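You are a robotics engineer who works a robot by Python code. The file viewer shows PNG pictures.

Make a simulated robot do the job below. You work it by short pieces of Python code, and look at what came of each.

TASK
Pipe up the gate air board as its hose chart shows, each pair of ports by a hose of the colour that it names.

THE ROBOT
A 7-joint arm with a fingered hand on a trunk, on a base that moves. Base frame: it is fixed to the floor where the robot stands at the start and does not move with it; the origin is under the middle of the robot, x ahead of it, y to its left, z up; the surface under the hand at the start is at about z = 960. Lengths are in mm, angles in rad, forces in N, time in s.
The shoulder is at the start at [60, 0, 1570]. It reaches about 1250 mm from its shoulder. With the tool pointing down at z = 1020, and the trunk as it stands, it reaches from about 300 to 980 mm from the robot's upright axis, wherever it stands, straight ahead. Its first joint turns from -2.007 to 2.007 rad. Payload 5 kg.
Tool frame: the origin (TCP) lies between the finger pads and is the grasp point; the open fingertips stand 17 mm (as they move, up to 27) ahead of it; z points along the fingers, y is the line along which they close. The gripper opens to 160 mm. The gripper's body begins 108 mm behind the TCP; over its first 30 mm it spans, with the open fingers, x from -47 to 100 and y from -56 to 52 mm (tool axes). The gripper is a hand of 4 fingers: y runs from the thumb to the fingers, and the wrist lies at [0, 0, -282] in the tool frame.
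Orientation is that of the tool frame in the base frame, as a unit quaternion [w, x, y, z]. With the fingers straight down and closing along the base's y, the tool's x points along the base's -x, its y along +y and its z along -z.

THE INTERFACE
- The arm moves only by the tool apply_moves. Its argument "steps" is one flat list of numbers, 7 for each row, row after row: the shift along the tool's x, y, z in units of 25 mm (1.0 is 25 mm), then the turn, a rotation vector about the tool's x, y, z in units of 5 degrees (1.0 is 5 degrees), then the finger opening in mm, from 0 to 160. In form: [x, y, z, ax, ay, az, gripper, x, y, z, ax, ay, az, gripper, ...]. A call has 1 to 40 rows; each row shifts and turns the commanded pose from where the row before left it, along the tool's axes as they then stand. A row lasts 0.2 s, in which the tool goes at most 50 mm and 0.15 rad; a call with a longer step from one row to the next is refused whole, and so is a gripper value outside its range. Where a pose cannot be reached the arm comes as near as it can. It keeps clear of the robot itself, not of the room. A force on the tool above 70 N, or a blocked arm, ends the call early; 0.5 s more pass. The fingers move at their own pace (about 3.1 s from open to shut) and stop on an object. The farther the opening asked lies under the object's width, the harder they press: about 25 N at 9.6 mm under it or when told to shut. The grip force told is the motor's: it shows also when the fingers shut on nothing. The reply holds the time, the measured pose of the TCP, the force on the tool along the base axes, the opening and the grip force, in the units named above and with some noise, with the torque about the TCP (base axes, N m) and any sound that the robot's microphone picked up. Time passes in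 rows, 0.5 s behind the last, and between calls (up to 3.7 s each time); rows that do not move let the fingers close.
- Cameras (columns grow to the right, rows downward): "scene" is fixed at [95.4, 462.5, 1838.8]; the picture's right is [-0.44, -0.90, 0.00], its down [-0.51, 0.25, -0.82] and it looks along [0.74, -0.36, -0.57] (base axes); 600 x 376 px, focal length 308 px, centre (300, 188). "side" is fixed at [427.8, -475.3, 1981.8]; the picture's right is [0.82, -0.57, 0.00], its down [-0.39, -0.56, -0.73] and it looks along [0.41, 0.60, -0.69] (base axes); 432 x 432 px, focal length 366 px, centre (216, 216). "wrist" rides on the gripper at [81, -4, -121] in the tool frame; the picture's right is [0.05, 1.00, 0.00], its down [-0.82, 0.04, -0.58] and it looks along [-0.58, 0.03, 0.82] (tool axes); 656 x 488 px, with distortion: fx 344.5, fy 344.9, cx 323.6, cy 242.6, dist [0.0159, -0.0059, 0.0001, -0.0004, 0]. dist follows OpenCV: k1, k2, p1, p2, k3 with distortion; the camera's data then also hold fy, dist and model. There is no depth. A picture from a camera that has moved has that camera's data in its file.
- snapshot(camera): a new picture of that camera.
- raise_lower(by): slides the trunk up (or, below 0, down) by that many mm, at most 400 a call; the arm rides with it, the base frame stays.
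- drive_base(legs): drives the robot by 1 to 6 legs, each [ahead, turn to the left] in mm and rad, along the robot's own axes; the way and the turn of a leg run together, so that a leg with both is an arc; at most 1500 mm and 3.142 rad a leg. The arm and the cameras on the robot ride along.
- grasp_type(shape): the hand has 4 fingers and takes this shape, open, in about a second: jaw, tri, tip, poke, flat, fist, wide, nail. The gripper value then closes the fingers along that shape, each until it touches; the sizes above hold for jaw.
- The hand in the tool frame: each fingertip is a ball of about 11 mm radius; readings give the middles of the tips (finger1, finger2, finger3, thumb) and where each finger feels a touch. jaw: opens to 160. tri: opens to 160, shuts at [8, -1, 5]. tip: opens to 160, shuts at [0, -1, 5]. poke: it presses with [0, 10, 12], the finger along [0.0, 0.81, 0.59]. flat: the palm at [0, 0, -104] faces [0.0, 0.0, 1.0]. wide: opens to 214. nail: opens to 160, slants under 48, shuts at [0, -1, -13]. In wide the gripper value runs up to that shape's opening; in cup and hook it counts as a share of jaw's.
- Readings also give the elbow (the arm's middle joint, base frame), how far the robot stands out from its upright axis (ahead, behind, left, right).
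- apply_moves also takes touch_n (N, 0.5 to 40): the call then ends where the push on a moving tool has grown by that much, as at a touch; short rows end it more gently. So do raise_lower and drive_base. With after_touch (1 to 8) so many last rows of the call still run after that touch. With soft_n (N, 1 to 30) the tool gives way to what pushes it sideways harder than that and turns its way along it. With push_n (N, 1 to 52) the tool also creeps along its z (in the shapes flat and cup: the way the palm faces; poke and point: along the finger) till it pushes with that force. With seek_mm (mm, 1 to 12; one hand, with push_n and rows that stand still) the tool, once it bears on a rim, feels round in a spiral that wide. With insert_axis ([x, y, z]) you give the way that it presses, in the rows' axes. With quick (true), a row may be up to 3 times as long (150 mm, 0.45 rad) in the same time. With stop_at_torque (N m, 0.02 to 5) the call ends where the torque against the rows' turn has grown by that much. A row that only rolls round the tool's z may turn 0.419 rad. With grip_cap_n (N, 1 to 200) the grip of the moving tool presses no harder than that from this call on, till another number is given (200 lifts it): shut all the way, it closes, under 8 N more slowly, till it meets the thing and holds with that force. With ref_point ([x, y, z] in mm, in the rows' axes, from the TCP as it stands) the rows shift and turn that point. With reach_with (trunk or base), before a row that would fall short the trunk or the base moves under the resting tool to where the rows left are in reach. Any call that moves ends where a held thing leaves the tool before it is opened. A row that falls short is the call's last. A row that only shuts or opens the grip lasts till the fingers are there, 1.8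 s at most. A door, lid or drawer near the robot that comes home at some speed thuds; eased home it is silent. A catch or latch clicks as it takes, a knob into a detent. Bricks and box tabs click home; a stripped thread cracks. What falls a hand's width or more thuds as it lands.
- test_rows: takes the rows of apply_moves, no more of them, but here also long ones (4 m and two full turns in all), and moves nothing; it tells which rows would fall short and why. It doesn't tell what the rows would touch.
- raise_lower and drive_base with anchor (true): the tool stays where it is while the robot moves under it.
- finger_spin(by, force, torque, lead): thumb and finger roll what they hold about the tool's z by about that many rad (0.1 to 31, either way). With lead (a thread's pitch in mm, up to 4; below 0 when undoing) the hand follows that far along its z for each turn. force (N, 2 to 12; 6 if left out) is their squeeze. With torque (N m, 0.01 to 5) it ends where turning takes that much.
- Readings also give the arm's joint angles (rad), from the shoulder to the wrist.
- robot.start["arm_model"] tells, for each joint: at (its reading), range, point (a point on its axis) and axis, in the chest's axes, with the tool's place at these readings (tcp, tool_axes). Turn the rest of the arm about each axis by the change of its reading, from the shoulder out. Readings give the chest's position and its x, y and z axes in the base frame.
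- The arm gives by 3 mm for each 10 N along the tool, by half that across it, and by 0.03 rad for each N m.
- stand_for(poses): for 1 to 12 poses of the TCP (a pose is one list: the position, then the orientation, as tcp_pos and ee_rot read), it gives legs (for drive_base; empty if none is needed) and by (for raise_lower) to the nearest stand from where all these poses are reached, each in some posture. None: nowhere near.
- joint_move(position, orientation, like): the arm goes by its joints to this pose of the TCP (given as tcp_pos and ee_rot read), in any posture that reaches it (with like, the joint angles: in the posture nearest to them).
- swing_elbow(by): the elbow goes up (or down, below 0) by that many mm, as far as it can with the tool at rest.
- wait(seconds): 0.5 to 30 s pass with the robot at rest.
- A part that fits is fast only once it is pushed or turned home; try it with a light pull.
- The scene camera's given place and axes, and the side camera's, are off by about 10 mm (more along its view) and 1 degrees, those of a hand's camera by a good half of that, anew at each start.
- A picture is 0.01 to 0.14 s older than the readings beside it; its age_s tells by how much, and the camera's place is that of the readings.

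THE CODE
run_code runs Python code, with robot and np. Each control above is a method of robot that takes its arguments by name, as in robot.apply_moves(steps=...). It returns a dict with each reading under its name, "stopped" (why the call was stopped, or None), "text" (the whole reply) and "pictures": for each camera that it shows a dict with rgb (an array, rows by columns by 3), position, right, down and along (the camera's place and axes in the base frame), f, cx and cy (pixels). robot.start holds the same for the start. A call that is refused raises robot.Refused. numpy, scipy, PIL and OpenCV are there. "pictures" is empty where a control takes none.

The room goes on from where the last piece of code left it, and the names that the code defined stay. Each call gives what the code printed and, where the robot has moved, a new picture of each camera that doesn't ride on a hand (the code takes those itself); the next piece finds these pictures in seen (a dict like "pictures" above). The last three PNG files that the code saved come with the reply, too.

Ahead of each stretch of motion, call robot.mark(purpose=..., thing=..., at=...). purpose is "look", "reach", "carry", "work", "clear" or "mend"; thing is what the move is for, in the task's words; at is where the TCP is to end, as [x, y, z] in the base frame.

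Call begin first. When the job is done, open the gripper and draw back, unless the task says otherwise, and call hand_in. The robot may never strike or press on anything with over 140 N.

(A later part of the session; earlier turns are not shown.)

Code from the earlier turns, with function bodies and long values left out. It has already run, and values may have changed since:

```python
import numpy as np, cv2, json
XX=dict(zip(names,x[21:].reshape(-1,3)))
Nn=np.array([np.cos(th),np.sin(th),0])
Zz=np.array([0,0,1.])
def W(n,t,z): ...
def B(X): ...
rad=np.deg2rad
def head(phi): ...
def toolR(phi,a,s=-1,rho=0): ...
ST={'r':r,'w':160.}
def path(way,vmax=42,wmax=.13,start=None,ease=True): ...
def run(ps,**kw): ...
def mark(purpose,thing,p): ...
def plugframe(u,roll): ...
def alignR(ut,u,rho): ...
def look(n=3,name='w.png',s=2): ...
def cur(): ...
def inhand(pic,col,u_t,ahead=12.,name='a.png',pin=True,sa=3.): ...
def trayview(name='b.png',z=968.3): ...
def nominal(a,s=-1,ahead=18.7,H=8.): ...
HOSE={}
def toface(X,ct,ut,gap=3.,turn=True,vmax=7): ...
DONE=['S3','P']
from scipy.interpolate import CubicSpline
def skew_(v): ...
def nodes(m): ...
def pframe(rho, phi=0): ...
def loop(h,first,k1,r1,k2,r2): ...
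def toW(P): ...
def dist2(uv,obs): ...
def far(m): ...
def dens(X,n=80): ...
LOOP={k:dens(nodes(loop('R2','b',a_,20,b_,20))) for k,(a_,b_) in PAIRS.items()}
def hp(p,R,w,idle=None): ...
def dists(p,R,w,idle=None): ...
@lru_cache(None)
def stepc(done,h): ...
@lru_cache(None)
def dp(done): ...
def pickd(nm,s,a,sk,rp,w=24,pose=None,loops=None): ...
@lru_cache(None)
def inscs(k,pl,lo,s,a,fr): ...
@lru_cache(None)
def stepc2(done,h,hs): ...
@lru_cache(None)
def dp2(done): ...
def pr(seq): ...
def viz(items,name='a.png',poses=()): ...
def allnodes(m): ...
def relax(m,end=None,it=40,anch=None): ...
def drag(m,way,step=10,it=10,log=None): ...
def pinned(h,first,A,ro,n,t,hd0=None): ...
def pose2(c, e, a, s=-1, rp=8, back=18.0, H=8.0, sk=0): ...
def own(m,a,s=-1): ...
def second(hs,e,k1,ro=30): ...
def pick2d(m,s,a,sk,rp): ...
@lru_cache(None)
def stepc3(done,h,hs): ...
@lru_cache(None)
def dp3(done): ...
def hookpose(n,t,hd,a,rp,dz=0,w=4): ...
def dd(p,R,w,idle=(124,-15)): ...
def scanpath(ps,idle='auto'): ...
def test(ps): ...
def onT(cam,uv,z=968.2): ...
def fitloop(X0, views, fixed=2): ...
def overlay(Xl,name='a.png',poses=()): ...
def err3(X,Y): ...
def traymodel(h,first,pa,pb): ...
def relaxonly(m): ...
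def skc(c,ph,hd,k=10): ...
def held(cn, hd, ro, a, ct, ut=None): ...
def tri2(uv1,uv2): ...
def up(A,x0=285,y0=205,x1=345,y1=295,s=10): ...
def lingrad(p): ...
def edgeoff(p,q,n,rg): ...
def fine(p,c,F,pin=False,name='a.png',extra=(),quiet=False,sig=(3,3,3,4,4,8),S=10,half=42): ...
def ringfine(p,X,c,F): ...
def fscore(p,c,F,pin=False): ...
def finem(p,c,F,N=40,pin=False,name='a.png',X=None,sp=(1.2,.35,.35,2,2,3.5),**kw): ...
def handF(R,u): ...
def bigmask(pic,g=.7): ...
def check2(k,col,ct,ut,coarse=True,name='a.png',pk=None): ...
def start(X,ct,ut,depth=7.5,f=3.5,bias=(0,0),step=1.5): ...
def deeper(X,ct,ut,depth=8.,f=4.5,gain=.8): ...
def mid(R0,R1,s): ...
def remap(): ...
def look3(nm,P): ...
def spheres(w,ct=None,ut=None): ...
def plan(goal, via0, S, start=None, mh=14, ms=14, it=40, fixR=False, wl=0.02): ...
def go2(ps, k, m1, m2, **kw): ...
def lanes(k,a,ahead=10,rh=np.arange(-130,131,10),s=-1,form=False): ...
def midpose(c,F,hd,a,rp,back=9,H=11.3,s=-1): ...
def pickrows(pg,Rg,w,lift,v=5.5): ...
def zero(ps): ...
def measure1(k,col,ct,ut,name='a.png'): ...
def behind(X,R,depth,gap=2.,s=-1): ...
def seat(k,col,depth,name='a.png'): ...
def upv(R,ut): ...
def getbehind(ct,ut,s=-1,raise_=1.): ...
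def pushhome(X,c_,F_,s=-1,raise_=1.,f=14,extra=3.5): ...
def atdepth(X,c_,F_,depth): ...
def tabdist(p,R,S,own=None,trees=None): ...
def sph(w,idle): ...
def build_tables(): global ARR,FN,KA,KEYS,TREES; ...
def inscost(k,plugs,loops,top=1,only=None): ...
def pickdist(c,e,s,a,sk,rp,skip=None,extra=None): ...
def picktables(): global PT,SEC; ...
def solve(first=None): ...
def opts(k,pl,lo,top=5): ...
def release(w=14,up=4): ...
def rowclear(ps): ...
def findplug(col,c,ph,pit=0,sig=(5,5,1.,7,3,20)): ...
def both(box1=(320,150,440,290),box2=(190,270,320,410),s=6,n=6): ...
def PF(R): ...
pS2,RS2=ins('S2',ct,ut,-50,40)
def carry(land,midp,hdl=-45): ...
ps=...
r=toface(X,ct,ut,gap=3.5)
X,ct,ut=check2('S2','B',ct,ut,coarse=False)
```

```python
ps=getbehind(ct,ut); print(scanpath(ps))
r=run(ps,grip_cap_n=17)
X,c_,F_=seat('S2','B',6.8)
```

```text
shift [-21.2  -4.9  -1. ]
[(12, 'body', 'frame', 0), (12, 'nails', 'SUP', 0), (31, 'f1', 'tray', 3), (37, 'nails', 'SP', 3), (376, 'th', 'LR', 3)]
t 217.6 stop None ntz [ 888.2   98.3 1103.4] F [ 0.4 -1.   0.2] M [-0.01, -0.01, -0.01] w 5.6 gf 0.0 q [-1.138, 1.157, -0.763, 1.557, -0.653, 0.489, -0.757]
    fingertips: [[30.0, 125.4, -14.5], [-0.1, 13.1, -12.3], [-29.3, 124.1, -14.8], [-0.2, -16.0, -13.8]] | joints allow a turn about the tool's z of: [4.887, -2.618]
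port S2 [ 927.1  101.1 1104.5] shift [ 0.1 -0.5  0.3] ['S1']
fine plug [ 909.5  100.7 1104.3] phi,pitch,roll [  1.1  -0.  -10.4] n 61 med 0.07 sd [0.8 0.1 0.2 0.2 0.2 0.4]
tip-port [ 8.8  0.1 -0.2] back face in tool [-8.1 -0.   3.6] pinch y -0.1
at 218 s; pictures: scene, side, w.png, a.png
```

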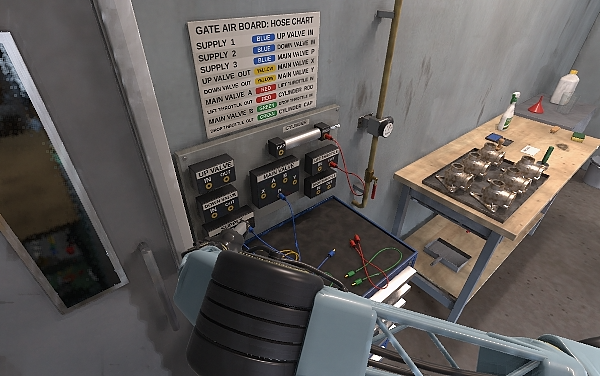

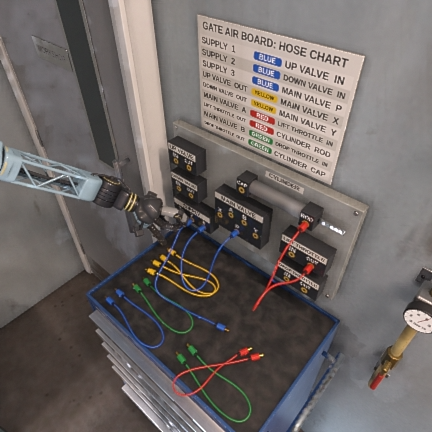

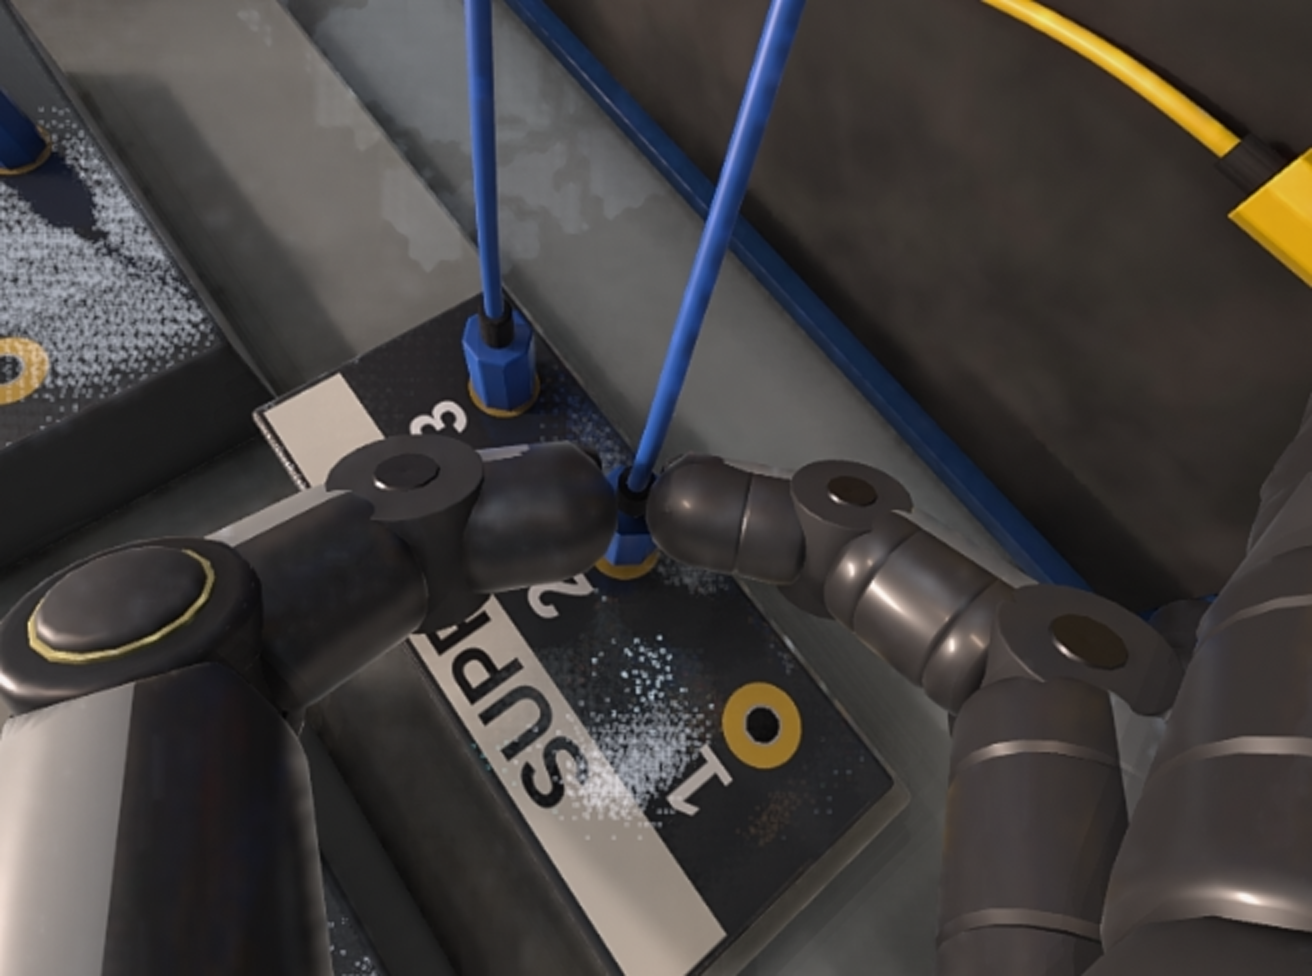

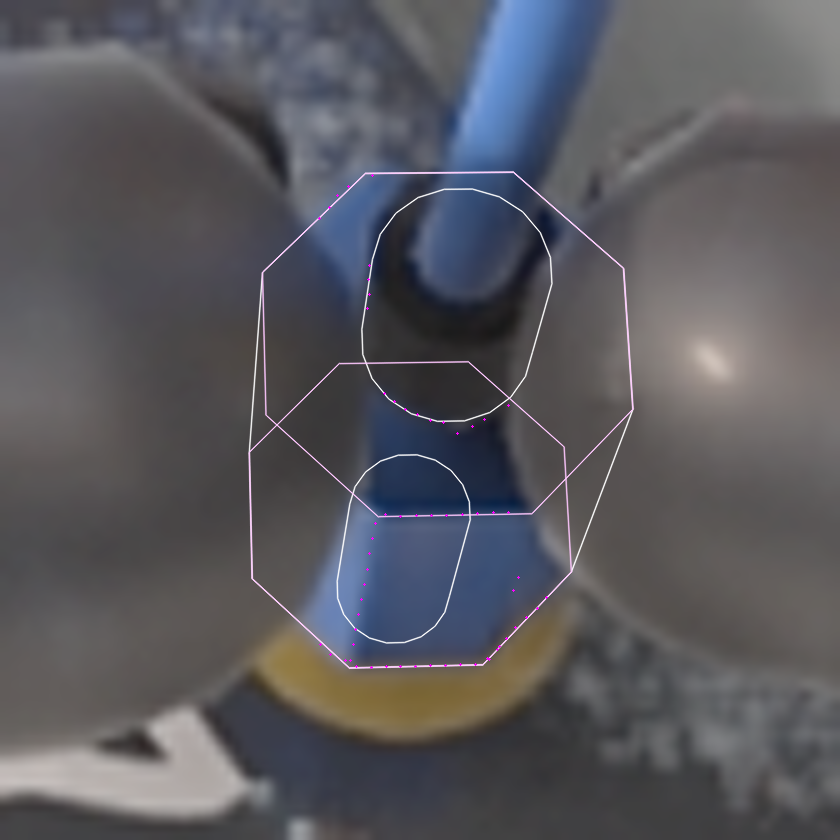

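```python
c_=atdepth(X,c_,F_,6.8); ok=pushhome(X,c_,F_,f=24,extra=5); print(ok)
X,c_,F_=seat('S2','B',14.4)
```

```text
gap 0.4 side [ 0.  -0.6 -0.4] push 12.8
t 220.1 stop None ntz [ 897.8   97.  1103.8] F [-11.1  -0.4   2.5] M [0.0, -0.1, 0.0] w 5.6 gf 0.1 q [-1.119, 1.164, -0.754, 1.527, -0.649, 0.499, -0.768]
    fingertips: [[30.0, 125.4, -14.5], [-0.1, 13.1, -12.3], [-30.0, 124.0, -14.2], [-0.3, -15.6, -15.1]] | touch: [-, -, -, [-7.0, -7.0, -2.1]] | joints allow a turn about the tool's z of: [4.887, -2.443] | heard: snap
True
port S2 [ 927.2  101.6 1105. ] shift [ 0.1 -0.1  0.8] ['S1']
fine plug [ 914.6  101.3 1105.1] phi,pitch,roll [  1.1  -0.1 -16.7] n 62 med 0.14 sd [0.8 0.1 0.2 0.2 0.2 0.5]
tip-port [13.8  0.2 -0. ] back face in tool [-5.6  0.9  0.8] pinch y 0.1
at 220 s; pictures: scene, side, w.png, a.png
```

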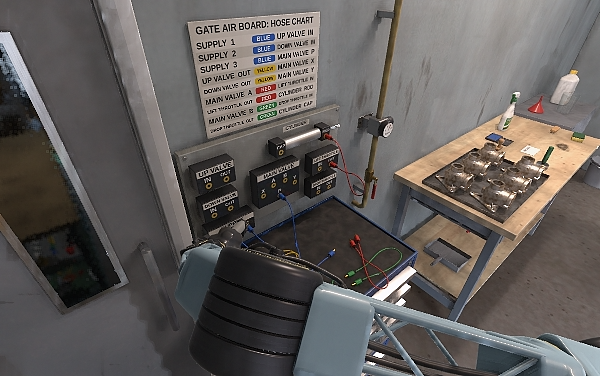

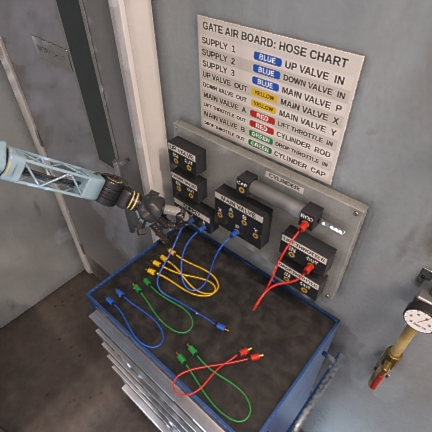

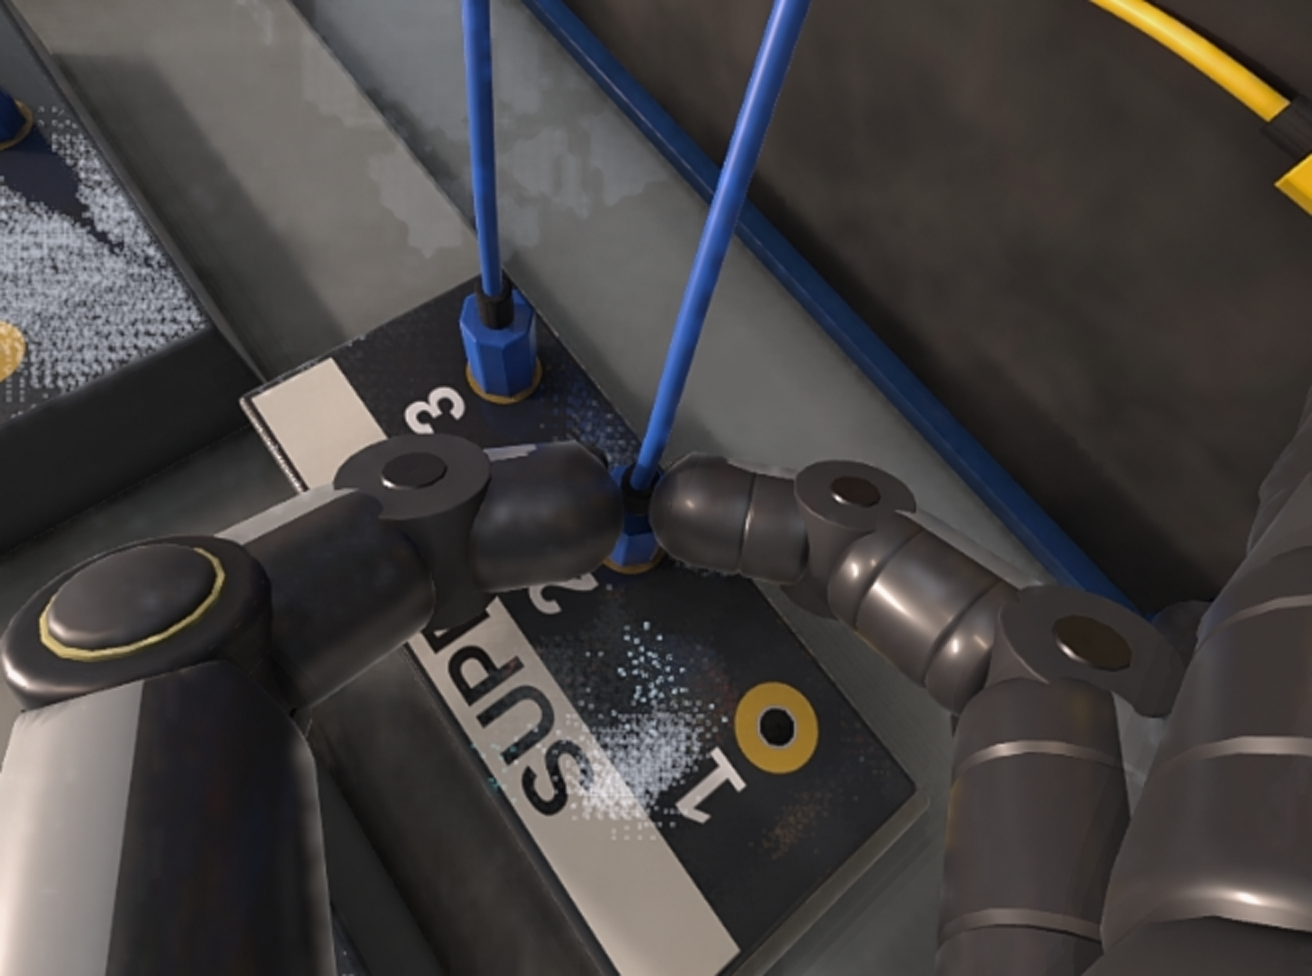

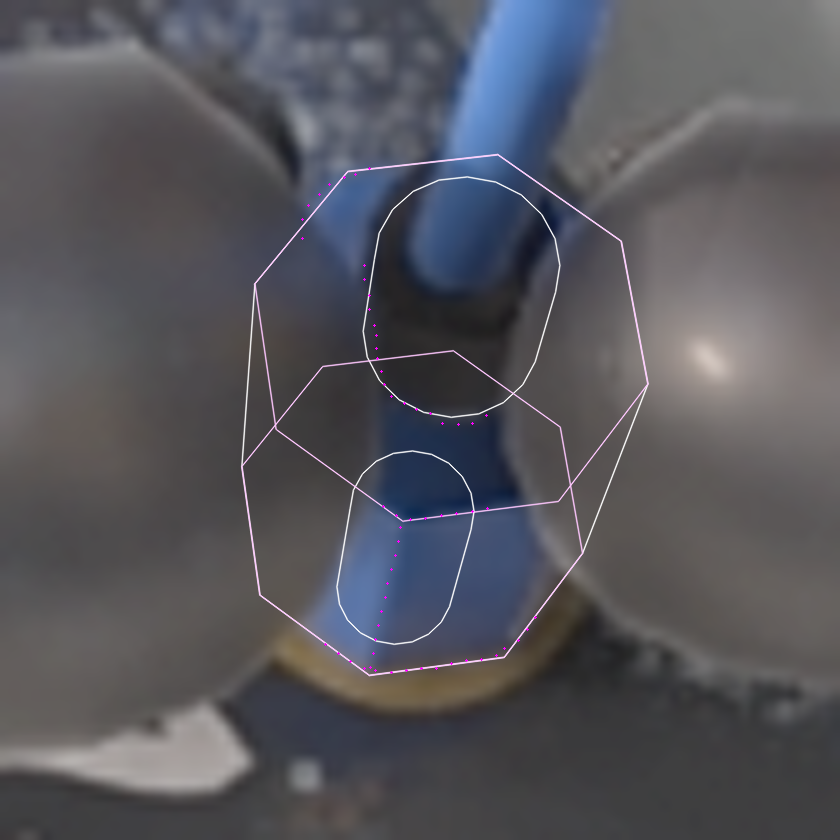

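```python
DONE.append('S2')
opts('S1',[],[]); opts('S1',['DI'],['SD']); opts('DI',[],[]); opts('DI',['S1'],[]); opts('DI',['S1','UI'],['SU']); opts('UI',['S1','DI'],['SD']); opts('DO',['DI'],['SD']); opts('DO',[],[])
for a in (56,48): lanes('S1',a,11)
print(LOOP.keys()); print(LOOP['SD'][::3].round() if not isinstance(LOOP['SD'],list) else [l[::3].round() for l in LOOP['SD']])
trayview()
```

```text
S1 after [] [] [(2.2, 56, -120, 1, 8, 11), (3.0, 50, -100, 1, 7, -5), (3.3, 56, -120, 2, 3, 11), (3.8, 56, 55, 1, 1, -13), (3.9, 44, -100, 2, 7, -13)]
S1 after ['DI'] ['SD'] [(2.3, 56, -120, 1, 8, 11), (3.4, 56, -120, 2, 3, 11), (4.2, 50, -100, 1, 7, -5), (5.2, 50, 125, 1, 3, -7), (5.8, 44, -100, 2, 7, -13)]
DI after [] [] [(2.3, 56, 55, 1, 3, 1), (4.1, 50, 120, 1, 3, 0), (5.0, 50, 120, 2, 1, 0)]
DI after ['S1'] [] [(2.3, 56, 55, 1, 3, 1), (4.1, 50, 120, 1, 3, 0), (5.0, 50, 120, 2, 1, 0)]
DI after ['S1', 'UI'] ['SU'] [(4.7, 56, 120, 1, 3, 1), (6.1, 50, 120, 2, 1, -3)]
UI after ['S1', 'DI'] ['SD'] [(0.3, 56, 65, 0, 9, 72), (0.6, 56, 60, 2, 7, 77), (0.8, 56, 85, 0, 9, 52), (1.1, 56, 80, 2, 9, 60), (1.4, 56, 105, 0, 9, 28)]
DO after ['DI'] ['SD'] [(0.9, 44, 40, 1, 8, 34), (1.6, 56, 115, 0, 9, 13), (1.8, 44, 35, 2, 3, 31), (1.9, 56, 110, 2, 7, 17), (3.3, 44, -5, 1, 1, 5)]
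DO after [] [] [(0.9, 44, 40, 1, 8, 34), (1.6, 56, 115, 0, 9, 13), (1.8, 44, 35, 2, 3, 31), (1.9, 56, 110, 2, 7, 17), (2.5, 44, -30, 1, 7, -10)]
S1 a 56 two -130:-6(th-frame) -120:-2(th-frame) -110:-6(f3-frame) -100:-11(f3-frame) -90:-16(f3-frame) -80:-19(f3-frame) -70:-23(f3-frame) -60:-23(f3-frame) -50:-23(f3-frame) -40:-23(f3-frame) -30:-23(f3-frame) -20:-27(f3-jamb) -10:-28(f3-jamb) 0:-24(f3-jamb) 10:-16(f3-jamb) 20:-14(f1-frame) 30:-14(f1-frame) 40:-10(f1-frame) 50:-4(f1-frame)[8 th-SP] 60:-11(f3-DOWN)[4 th-SP] 70:-14(f3-DOWN)[-9 body-SP] 80:-15(f3-DOWN)[-21 body-SP] 90:-15(f3-DOWN)[-22 body-SP] 100:-12(f3-DOWN)[-34 wrist-SP] 110:-5(f3-DOWN)[-41 wrist-SP] 120:-28(wrist-tray)[-36 wrist-SP] 130:-62(wrist-tray)[-11 f3-SP]
S1 a 48 two -130:-1(th-frame) -120:3(f3-tray) -110:-2(f3-tray) -100:-2(f3-tray) -90:-7(f3-frame) -80:-13(f3-frame) -70:-19(f3-frame) -60:-23(f3-frame) -50:-23(f3-frame) -40:-23(f3-frame) -30:-24(f3-jamb) -20:-25(f3-jamb) -10:-25(f3-jamb) 0:-24(f3-jamb) 10:-18(f1-frame) 20:-18(f1-frame) 30:-18(f1-frame) 40:-11(f1-frame) 50:-9(f1-frame) 60:-9(f3-DOWN)[9 body-SP] 70:-15(f3-DOWN)[-9 body-SP] 80:-16(f3-DOWN)[-20 body-SP] 90:-15(f3-DOWN)[-23 body-SP] 100:-11(f3-DOWN)[-31 wrist-SP] 110:-6(f3-DOWN)[-41 wrist-SP] 120:-17(wrist-tray)[-23 wrist-SP] 130:-47(wrist-tray)[-9 f3-SP]
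dict_keys(['SU', 'SD', 'DY', 'UX', 'AL', 'LR', 'BT', 'TC', 'SP'])
[[ 915.  102. 1104.]
 [ 894.  102. 1104.]
 [ 875.  105. 1104.]
 [ 858.  112. 1103.]
 [ 842.  122. 1103.]
 [ 827.  134. 1103.]
 [ 813.  147. 1102.]
 [ 799.  159. 1101.]
 [ 783.  170. 1100.]
 [ 766.  178. 1099.]
 [ 748.  182. 1097.]
 [ 729.  179. 1095.]
 [ 714.  168. 1095.]
 [ 709.  150. 1098.]
 [ 717.  134. 1104.]
 [ 732.  126. 1113.]
 [ 748.  124. 1123.]
 [ 764.  126. 1133.]
 [ 779.  129. 1144.]
 [ 794.  134. 1155.]
 [ 808.  138. 1166.]
 [ 822.  143. 1177.]
 [ 837.  147. 1188.]
 [ 853.  151. 1198.]
 [ 870.  153. 1207.]
 [ 888.  154. 1213.]
 [ 907.  154. 1214.]]
at 220 s; pictures: b.png
```

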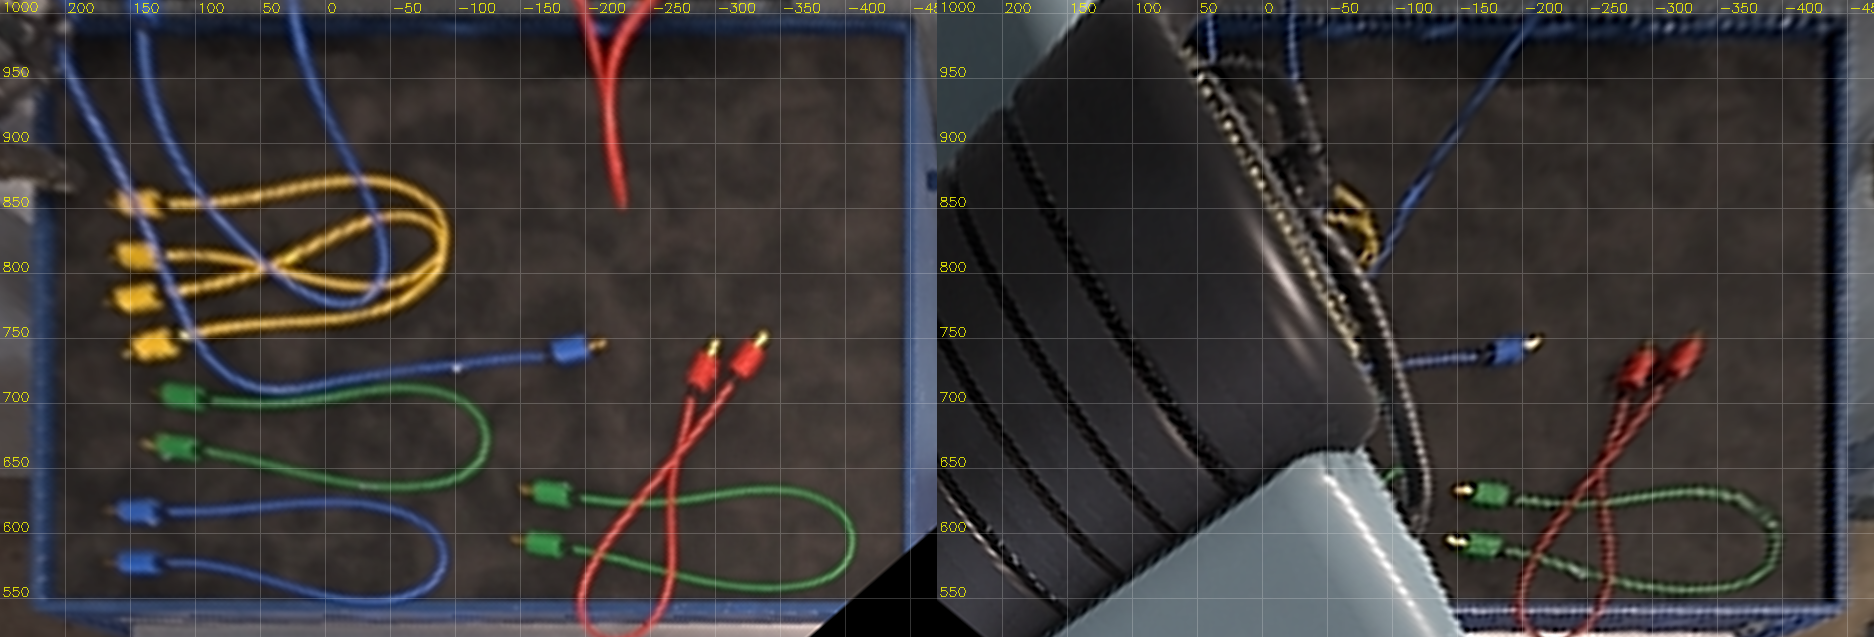

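```python
def skewed(a,ahead,sk,H=12):
    c_t,u_t=nominal(a,-1,ahead,H); up=np.array([0,0,-1.])+u_t*u_t[2]; up/=np.linalg.norm(up)
    u2=u_t*np.cos(rad(sk))+np.array([0,1.,0])*np.sin(rad(sk)); return c_t,u2
def lanes2(k,a,ahead,sk,rh,skp=None,ap=None):
    c_t,u_t=skewed(a,ahead,sk); _,u_p=skewed(ap or a,ahead,sk if skp is None else skp); out=[]
    for ro in rh:
        R=alignR(u_t,Nn,ro); p1=XX[k]+Nn*(7.5-26.4)-R@c_t; R2=alignR(u_p,Nn,ro); p2=XX[k]+Nn*(14.4-38.4)-R2@np.array([-7.4,-.2,.3])
        o=[dd(p1,R,10,None),dd(p1,R,10),dd(p2,R2,6)]
        h=[min([y for y in x[0] if y[1] not in('nails',) or y[2].startswith('plug')] or [(30,'','')]) for x in o]; so=min(x[1][0] for x in o)
        out.append(f"{ro}:"+'/'.join(str(x[0]) for x in h)+(f"({min(h)[1]}-{min(h)[2]})" if min(h)[0]<5 else '')+(f"[{so[0]} {so[1]}-{so[2]}]" if so[0]<10 else ''))
    print(k,'a',a,'ah',ahead,'sk',sk,skp,' '.join(out))
for a in (56,50):
  for ah in (10,14):
    for sk in (-3,-7): lanes2('DI',a,ah,sk,[45,48,51,54,57,60,65,75,90,110,115,120])
for a in (56,50):
  for ah in (10,14):
    for sk in (-3,-7): lanes2('S1',a,ah,sk,[-125,-120,-115,-110,-100,-90,45,48,51,54,57,60,65])
```

```text
DI a 56 ah 10 sk -3 None 45:-6/3/0(f1-frame) 48:-3/3/5(f1-frame) 51:0/4/11(f1-frame) 54:-1/6/12(f3-UP) 57:-4/6/14(f3-UP) 60:-6/4/13(f3-UP) 65:-11/1/9(f3-UP) 75:-11/1/9(f3-UP) 90:-13/1/9(f3-UP) 110:-7/1/9(f3-UP) 115:-3/1/9(f3-UP)[5 body-SP] 120:-1/1/9(f3-UP)[-3 body-SP]
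DI a 56 ah 10 sk -7 None 45:-4/-3/-5(f3-frame) 48:-4/3/1(f1-frame) 51:-1/9/6(f1-frame) 54:2/13/13(f1-frame) 57:5/15/19 60:2/13/22(f3-UP) 65:-3/10/19(f3-UP) 75:-4/10/18(f3-UP) 90:-5/10/18(f3-UP) 110:-5/10/18(f3-UP) 115:-5/10/18(f3-UP)[6 body-SP] 120:-3/10/18(f3-UP)[-3 body-SP]
DI a 56 ah 14 sk -3 None 45:-6/4/0(f1-frame) 48:-3/7/5(f1-frame) 51:1/8/11(f1-frame) 54:3/10/12(f3-UP) 57:-1/9/14(f3-UP) 60:-3/8/13(f3-UP) 65:-7/5/9(f3-UP) 75:-9/5/9(f3-UP) 90:-9/5/9(f3-UP) 110:-7/5/9(f3-UP) 115:-3/5/9(f3-UP)[6 body-SP] 120:2/5/9(f3-UP)[-2 body-SP]
DI a 56 ah 14 sk -7 None 45:0/-2/-5(f3-frame) 48:0/4/1(f1-frame) 51:0/10/6(f1-frame) 54:2/16/13(f1-frame) 57:6/18/19 60:5/17/22 65:1/14/19(f3-UP) 75:-1/14/18(f3-UP) 90:-1/14/18(f3-UP) 110:-1/14/18(f3-UP) 115:-1/14/18(f3-UP)[6 body-SP] 120:-1/14/18(f3-UP)[-3 body-SP]
DI a 50 ah 10 sk -3 None 45:-6/1/-1(f1-frame) 48:-4/1/5(f1-frame) 51:-4/1/10(f1-frame) 54:-4/3/10(f1-frame) 57:-4/6/11(f3-UP) 60:-5/5/13(f3-UP) 65:-11/3/12(f3-UP) 75:-13/3/12(f3-UP) 90:-13/3/12(f3-UP) 110:-6/3/12(f3-UP) 115:-2/3/12(f3-UP) 120:0/3/12(f3-UP)[5 body-SP]
DI a 50 ah 10 sk -7 None 45:-8/-3/-7(f1-frame) 48:-6/2/-1(f1-frame) 51:-3/9/5(f1-frame) 54:0/10/11(f1-frame) 57:4/11/17(f1-frame) 60:2/14/20(f3-UP) 65:-3/12/22(f3-UP) 75:-5/12/21(f3-UP) 90:-5/12/21(f3-UP) 110:-5/12/21(f3-UP) 115:-5/12/21(f3-UP) 120:-2/12/21(f3-UP)[4 body-SP]
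DI a 50 ah 14 sk -3 None 45:-6/4/-1(f1-frame) 48:-3/5/5(f1-frame) 51:0/5/10(f1-frame) 54:0/7/10(f1-frame) 57:0/10/11(f1-frame) 60:-4/9/13(f3-UP) 65:-7/7/12(f3-UP) 75:-9/7/12(f3-UP) 90:-9/7/12(f3-UP) 110:-6/7/12(f3-UP) 115:-2/7/12(f3-UP) 120:2/7/12(f3-UP)[6 body-SP]
DI a 50 ah 14 sk -7 None 45:-4/-3/-7(f3-frame) 48:-4/3/-1(f1-frame) 51:-3/9/5(f1-frame) 54:1/14/11(f1-frame) 57:4/15/17(f1-frame) 60:5/17/20 65:1/16/22(f3-UP) 75:-1/16/21(f3-UP) 90:-1/16/21(f3-UP) 110:-1/16/21(f3-UP) 115:-1/16/21(f3-UP) 120:-1/16/21(f3-UP)[5 body-SP]
S1 a 56 ah 10 sk -3 None -125:-8/-8/0(th-frame) -120:-6/-6/3(th-frame) -115:-4/-4/5(th-frame) -110:-4/-4/3(f3-frame) -100:-8/-9/0(f3-frame) -90:-14/-12/-4(f3-frame) 45:-8/-7/-1(f1-frame)[8 th-SP] 48:-5/-5/1(f1-frame)[8 th-SP] 51:-2/-2/3(f1-frame)[6 th-SP] 54:0/0/5(f3-DOWN)[5 th-SP] 57:-2/2/8(f3-DOWN)[4 th-SP] 60:-6/4/10(f3-DOWN)[2 th-SP] 65:-9/1/10(f3-DOWN)[-1 th-SP]
S1 a 56 ah 10 sk -7 None -125:-12/-12/-5(th-frame) -120:-11/-11/-3(th-frame) -115:-9/-9/0(th-frame) -110:-7/-7/2(th-frame) -100:-5/-4/0(f3-frame) -90:-10/-9/1(f3-frame) 45:-10/-10/-7(th-plugS2)[6 th-SP] 48:-7/-7/-2(th-plugS2)[5 th-SP] 51:-4/-4/0(f1-frame)[5 th-SP] 54:-2/-2/3(th-plugS2)[3 th-SP] 57:1/1/5(th-plugS2)[2 th-SP] 60:3/3/8(f3-DOWN)[0 th-SP] 65:-1/7/11(f3-DOWN)[-2 th-SP]
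S1 a 56 ah 14 sk -3 None -125:-6/-6/0(th-frame) -120:-4/-4/3(th-frame) -115:-2/-2/5(th-frame) -110:0/0/3(f3-frame) -100:-5/-5/0(f3-frame) -90:-10/-11/-4(f3-frame) 45:-7/-7/-1(f1-frame)[8 th-SP] 48:-5/-5/1(f1-frame)[8 th-SP] 51:-2/-2/3(f1-frame)[7 th-SP] 54:0/0/5(th-plugS2)[6 th-SP] 57:1/3/8(f3-DOWN)[4 th-SP] 60:-2/5/10(f3-DOWN)[3 th-SP] 65:-7/5/10(f3-DOWN)[0 body-SP]
S1 a 56 ah 14 sk -7 None -125:-10/-10/-5(th-frame) -120:-9/-9/-3(th-frame) -115:-6/-6/0(th-frame) -110:-4/-4/2(th-frame) -100:-1/-2/0(f3-tray) -90:-6/-6/1(f3-frame) 45:-9/-9/-7(th-plugS2)[6 th-SP] 48:-6/-6/-2(th-plugS2)[6 th-SP] 51:-4/-4/0(th-plugS2)[4 th-SP] 54:-1/-1/3(th-plugS2)[3 th-SP] 57:1/1/5(th-plugS2)[2 th-SP] 60:4/4/8(th-plugS2)[1 th-SP] 65:2/8/11(f3-DOWN)[-2 th-SP]
S1 a 50 ah 10 sk -3 None -125:-5/-5/5(th-frame) -120:-2/-2/7(th-frame) -115:0/0/5(th-frame) -110:3/-1/2(f3-tray) -100:0/-3/0(f3-tray) -90:-6/-6/2(f3-frame) 45:-9/-8/-3(f1-frame) 48:-6/-5/3(f1-frame) 51:-4/-3/5(f1-frame) 54:-4/0/7(f1-frame)[9 th-SP] 57:-3/2/9(f1-frame)[8 th-SP] 60:-5/5/12(f3-DOWN)[7 th-SP] 65:-11/3/13(f3-DOWN)[1 body-SP]
S1 a 50 ah 10 sk -7 None -125:-9/-9/-1(th-frame) -120:-7/-7/2(th-frame) -115:-5/-5/5(th-frame) -110:-2/-2/4(th-frame) -100:3/-3/0(f3-tray) -90:-1/-1/1(f3-frame) 45:-10/-10/-9(th-plugS2)[8 th-SP] 48:-8/-7/-3(f1-frame)[8 th-SP] 51:-5/-5/2(f1-frame)[7 th-SP] 54:-2/-2/4(f1-frame)[7 th-SP] 57:0/0/6(th-plugS2)[6 th-SP] 60:3/3/9(f3-DOWN)[5 th-SP] 65:-2/7/12(f3-DOWN)[1 body-SP]
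S1 a 50 ah 14 sk -3 None -125:-3/-3/5(th-frame) -120:0/0/7(th-frame) -115:2/1/5(f3-tray) -110:5/-1/2(f3-tray) -100:3/-2/0(f3-tray) -90:-3/-3/2(f3-frame) 45:-9/-7/-3(f1-frame) 48:-6/-4/3(f1-frame) 51:-2/-2/5(f1-frame) 54:0/0/7(f1-frame) 57:0/3/9(f1-frame)[9 th-SP] 60:-2/5/12(f3-DOWN)[8 th-SP] 65:-7/7/13(f3-DOWN)[1 body-SP]
S1 a 50 ah 14 sk -7 None -125:-8/-8/-1(th-frame) -120:-6/-6/2(th-frame) -115:-3/-3/5(th-frame) -110:0/0/4(f3-tray) -100:6/-3/0(f3-tray) -90:2/-1/1(f3-tray) 45:-10/-10/-9(th-plugS2)[8 th-SP] 48:-7/-7/-3(th-plugS2)[8 th-SP] 51:-4/-4/2(f1-frame)[8 th-SP] 54:-2/-2/4(f1-frame)[7 th-SP] 57:0/0/6(th-plugS2)[6 th-SP] 60:3/3/9(th-plugS2)[5 th-SP] 65:1/7/12(f3-DOWN)[2 body-SP]
at 220 s; pictures: none, as the robot has not moved
```

```python
X0=np.array([(915,101.5,1104),(870,100,1100),(820,92,1075),(775,75,1030),(738,45,985),(718,0,965),(722,-60,963),(732,-120,963),(741,-178,968)],float)
HOSE['own']=CubicSpline(np.arange(9),X0)(np.linspace(0,8,70)); overlay([HOSE['own']]); remap()
cB=W(742,-190,968.3); phB=-82
for hd in (-82,-70,-60,-52):
    pg,Rg=midpose(cB,plugframe(head(phB),0),hd,56,8,back=10); print(hd,dd(pg,Rg,24))
hd=-64; pg,Rg=midpose(cB,plugframe(head(phB),0),hd,56,8,back=10); pre=pg+Zz*18-head(hd)*6
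rel=release(); S=spheres(24)
v=[(W(800,110,1160),toolR(-10,56,-1,-35)),(W(700,-60,1120),toolR(-45,56,-1,-5)),(pre+Zz*45-head(hd)*15,Rg)]
way=plan((pre,Rg),v,S,start=rel[-1][:2])
print(type(way),len(way),way[0])
```

```text
-82 ([(11, 'f1', 'tray'), (97, 'f3', 'DROP')], [(12, 'th', 'own'), (23, 'cam', 'SP')])
-70 ([(11, 'f1', 'tray'), (99, 'th', 'rimF')], [(10, 'nails', 'own'), (20, 'f1', 'SP')])
-60 ([(11, 'f1', 'tray'), (100, 'th', 'rimF')], [(8, 'nails', 'own'), (16, 'f1', 'SP')])
-52 ([(11, 'f1', 'tray'), (88, 'cam', 'rimF')], [(6, 'nails', 'own'), (12, 'f1', 'SP')])
plan cost 1055.4 -> 25.2 [[837.0, 120.0, 1132.0], [664.0, -104.0, 1138.0], [702.0, -230.0, 1030.0]]
<class 'list'> 4 (array([ 784.30927321,  315.92455934, 1131.51696106]), array([[-0.72976673, -0.16826411,  0.66266712],
       [-0.58732662,  0.65044   , -0.48163809],
       [-0.3499828 , -0.74068549, -0.57349546]]))
at 220 s; pictures: a.png
```

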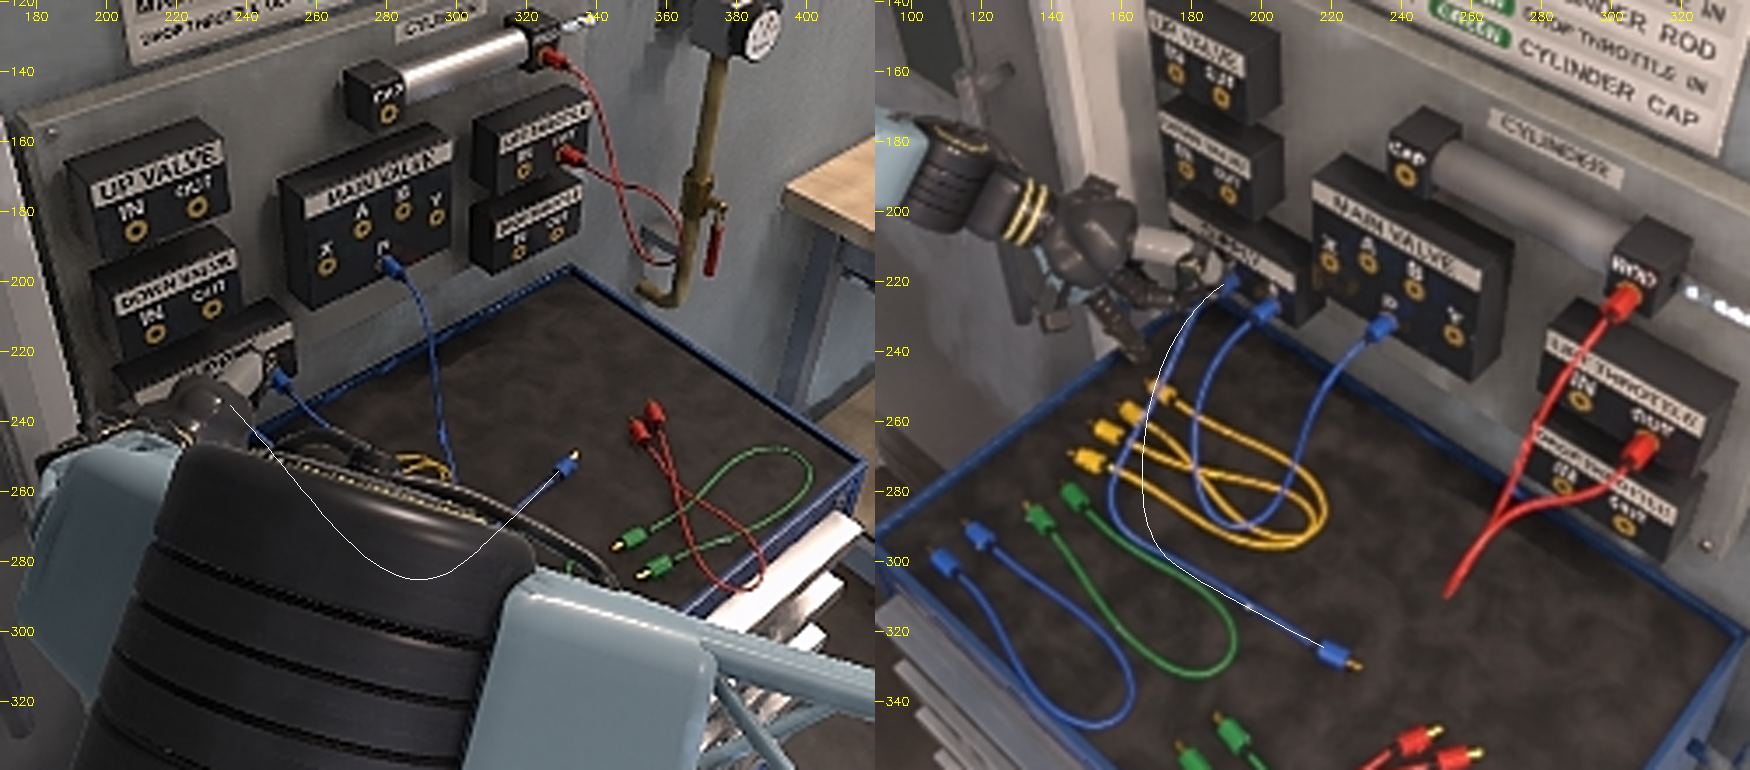

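```python
X0=np.array([(915,101.5,1104),(870,100,1095),(825,98,1062),(785,92,1020),(745,72,980),(718,25,964),(724,-50,963),(733,-115,963),(741,-170,968)],float)
HOSE['own']=CubicSpline(np.arange(9),X0)(np.linspace(0,8,70)); remap()
def reach(pre,Rg,v,w=24,relw=14,**kw):
    rel=release(relw); way=plan((pre,Rg),v,spheres(w),start=rel[-1][:2],**kw)
    ST_w=ST['w']; ST['w']=relw; ps=rel+path([(p_,R_,w) for p_,R_ in way],start=rel[-1][:2]); ST['w']=ST_w
    test(ps); rowclear(ps); return ps
hd=-76; pg,Rg=midpose(cB,plugframe(head(phB),0),hd,56,8,back=10); pre=pg+Zz*18-head(hd)*6
v=[(W(820,120,1150),toolR(-10,56,-1,-35)),(W(690,-60,1120),toolR(-50,56,-1,-5)),(pre+Zz*45-head(hd)*5,Rg)]
ps=reach(pre,Rg,v)
print([B(x[0]).round().astype(int).tolist() for x in ps])
```

```text
plan cost 895.2 -> 23.3 [[832.0, 113.0, 1129.0], [667.0, -82.0, 1133.0], [678.0, -204.0, 1049.0]]
19 rows [(-4, 'nails', 'plugS2', 0), (0, 'nails', 'own', 1), (17, 'f1', 'SP', 18), (17, 'f3', 'frame', 3), (29, 'f1', 'tray', 18), (63, 'f1', 'rimL', 4)] 
  every row is in reach
fingertips at the last pose, as now bent (base frame): [[861.0, 89.0, 998.0], [774.0, 13.0, 997.0], [880.0, 42.0, 1032.0], [748.0, 1.0, 995.0]]
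[6, 3, 10, 33, 45, 52, 39, 25, 35, 33, 40, 36, 28, 29, 26, 44, 39, 24, 17]
[[894, 98, 1105], [883, 101, 1107], [868, 104, 1113], [841, 107, 1125], [815, 93, 1129], [794, 68, 1130], [773, 43, 1131], [752, 18, 1131], [731, -7, 1131], [710, -32, 1132], [689, -57, 1132], [673, -83, 1128], [670, -112, 1112], [673, -143, 1091], [675, -174, 1070], [684, -196, 1047], [707, -193, 1021], [730, -185, 998], [741, -181, 987]]
at 220 s; pictures: scene, side
```

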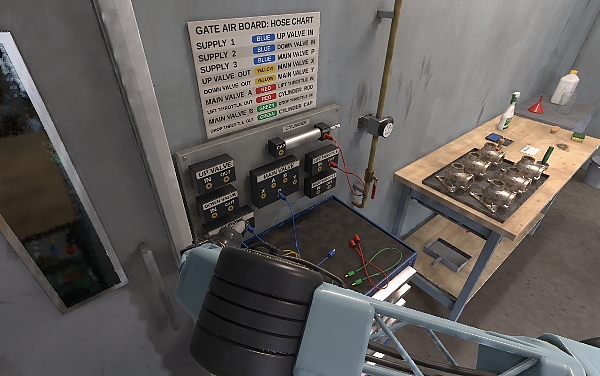

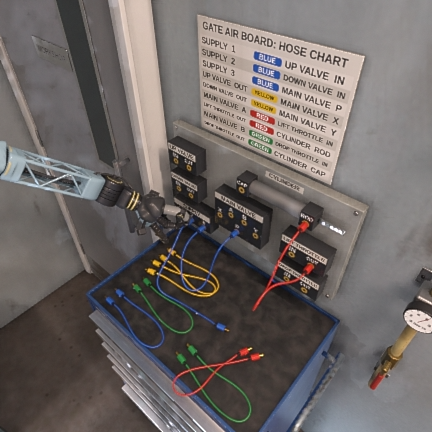

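```python
r=go2(ps,4,('clear','blue plug in SUPPLY 2'),('reach','free end of the blue hose',pg))
c1,F1,ph1=findplug('B',cB,phB); print(B(c1),ph1)
```

```text
t 221.3 stop None ntz [ 843.1  106.8 1123.7] F [0.1 0.3 0.1] M [-0.02, -0.01, -0.02] w 21.2 gf 0.0 q [-1.206, 1.087, -0.782, 1.66, -0.597, 0.496, -0.648]
    fingertips: [[30.0, 125.4, -14.5], [-0.9, 22.2, -12.5], [-30.0, 124.0, -14.2], [0.2, -23.7, -14.3]] | joints allow a turn about the tool's z of: [4.887, -2.793]
t 224.7 stop None ntz [ 739.2 -180.1  985.8] F [ 0.1  0.7 -0.4] M [0.03, -0.03, -0.02] w 23.3 gf 0.0 q [-0.73, 1.079, -0.67, 1.89, -0.044, 0.108, 0.031]
    fingertips: [[30.0, 125.4, -14.5], [-0.6, 23.0, -12.1], [-30.0, 124.0, -14.2], [0.1, -25.0, -13.9]] | joints allow a turn about the tool's z of: [4.189, -4.189]
plug [ 741.7 -189.3  967. ] phi,pitch,roll [-76.9   0.6   1. ] score 0.71 n 171 med 0.21 sd [0.2 0.3 0.2 0.1 0.2 0.3]
fine plug [ 741.6 -189.   967.1] phi,pitch,roll [-76.5   0.4   0.7] n 174 med 0.17 sd [0.2 0.3 0.1 0.1 0.1 0.3]
[ 741.61440441 -189.00243929  967.09588055] -76.5081975538904
at 225 s; pictures: scene, side, w.png, a.png
```

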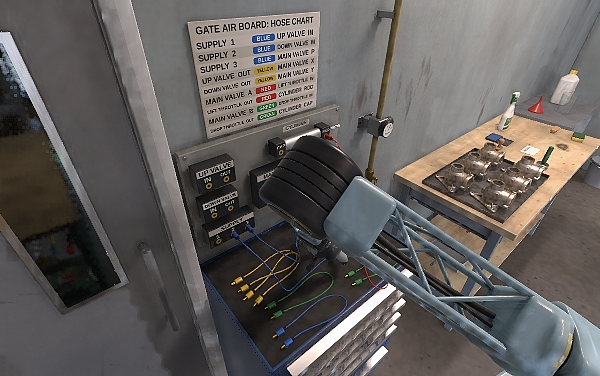

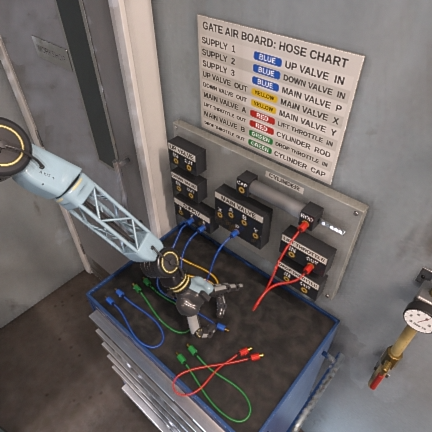

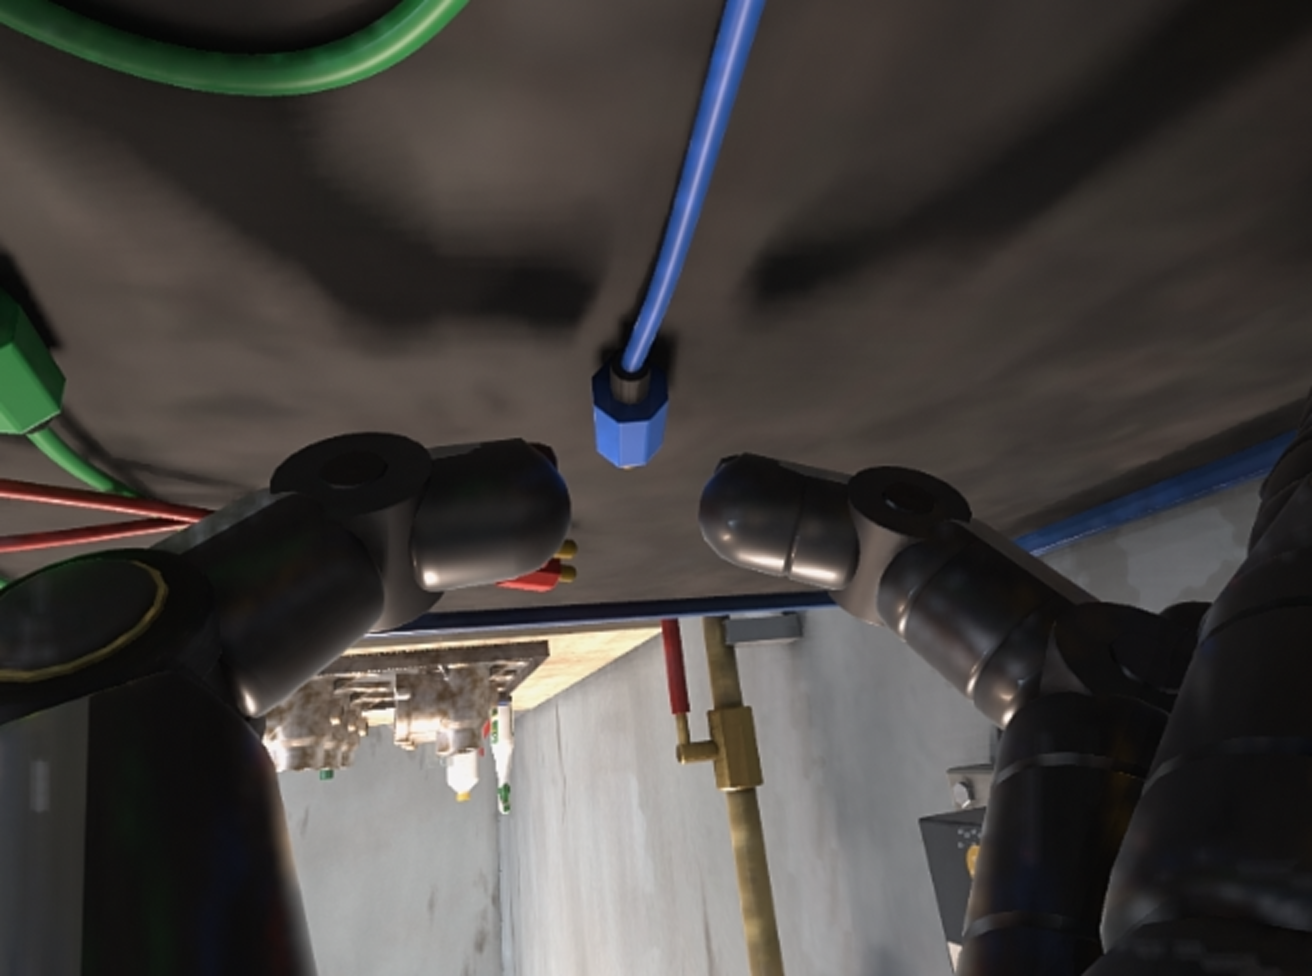

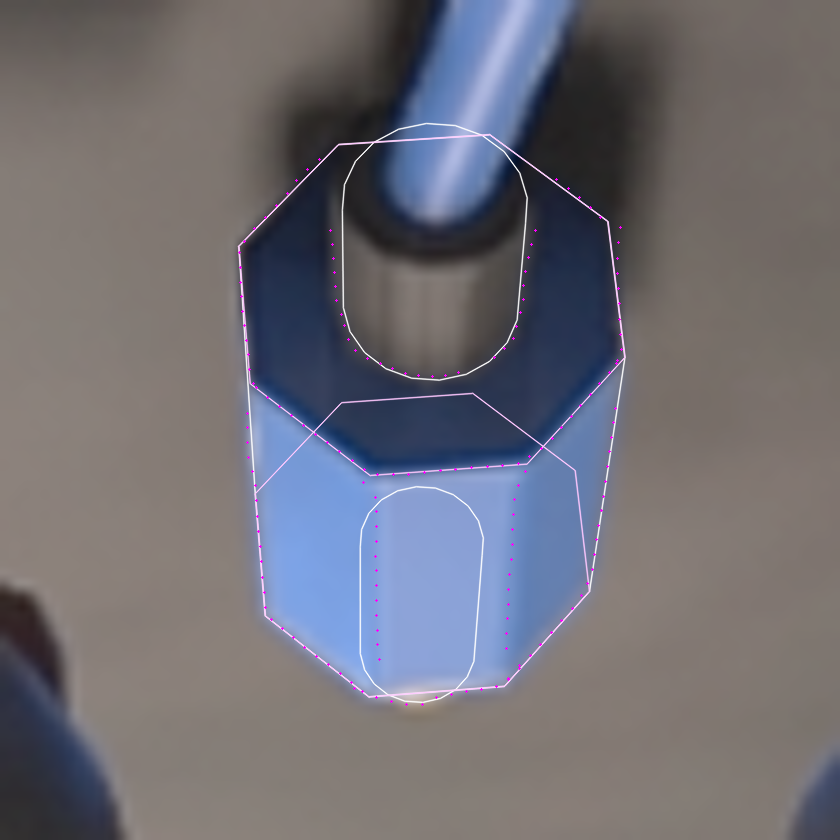

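```python
pg,Rg=midpose(c1,F1,-76,56,8,back=10)
ps=pickrows(pg,Rg,23,Zz*22-Nn*6); print(scanpath(ps))
mark('reach','free end of the blue hose',pg); r=run(ps,grip_cap_n=17)
ct,ut=nominal(56,-1,12,12); pk=look(4); ct,ut=inhand(pk,'B',ut,12,pin=False)
```

```text
[(-11, 'f1', 'tray', 7), (5, 'f2', 'own', 7), (18, 'f1', 'SP', 0), (100, 'th', 'rimF', 3), (101, 'f3', 'board', 0)]
t 228.0 stop None ntz [ 738.2 -185.7  989.7] F [0.2 1.4 0. ] M [-0.03, 0.02, -0.04] w 6.6 gf 17.2 q [-0.721, 1.066, -0.67, 1.901, -0.051, 0.099, 0.023]
    fingertips: [[30.5, 100.9, 2.3], [-0.7, 13.2, -12.1], [-30.0, 101.6, 0.8], [0.0, -17.9, -12.8]] | touch: [-, [2.9, 5.6, -2.2], -, [1.3, -10.9, -1.8]] | joints allow a turn about the tool's z of: [4.189, -4.189]
plug [ 735.3 -192.1  988.8] phi,pitch,roll [-79.8   1.2   3.7] score 0.64 n 113 med 0.25 sd [0.2 0.3 0.1 0.2 0.2 0.4]
in tool: c [-3.6 -2.1  4.9] a -57.8 skew -3.2 roll 4.2 | ahead,below,side [12.  13.   0.5] tip [-25.9  -3.6  19. ]
at 228 s; pictures: scene, side, w.png, a.png
```

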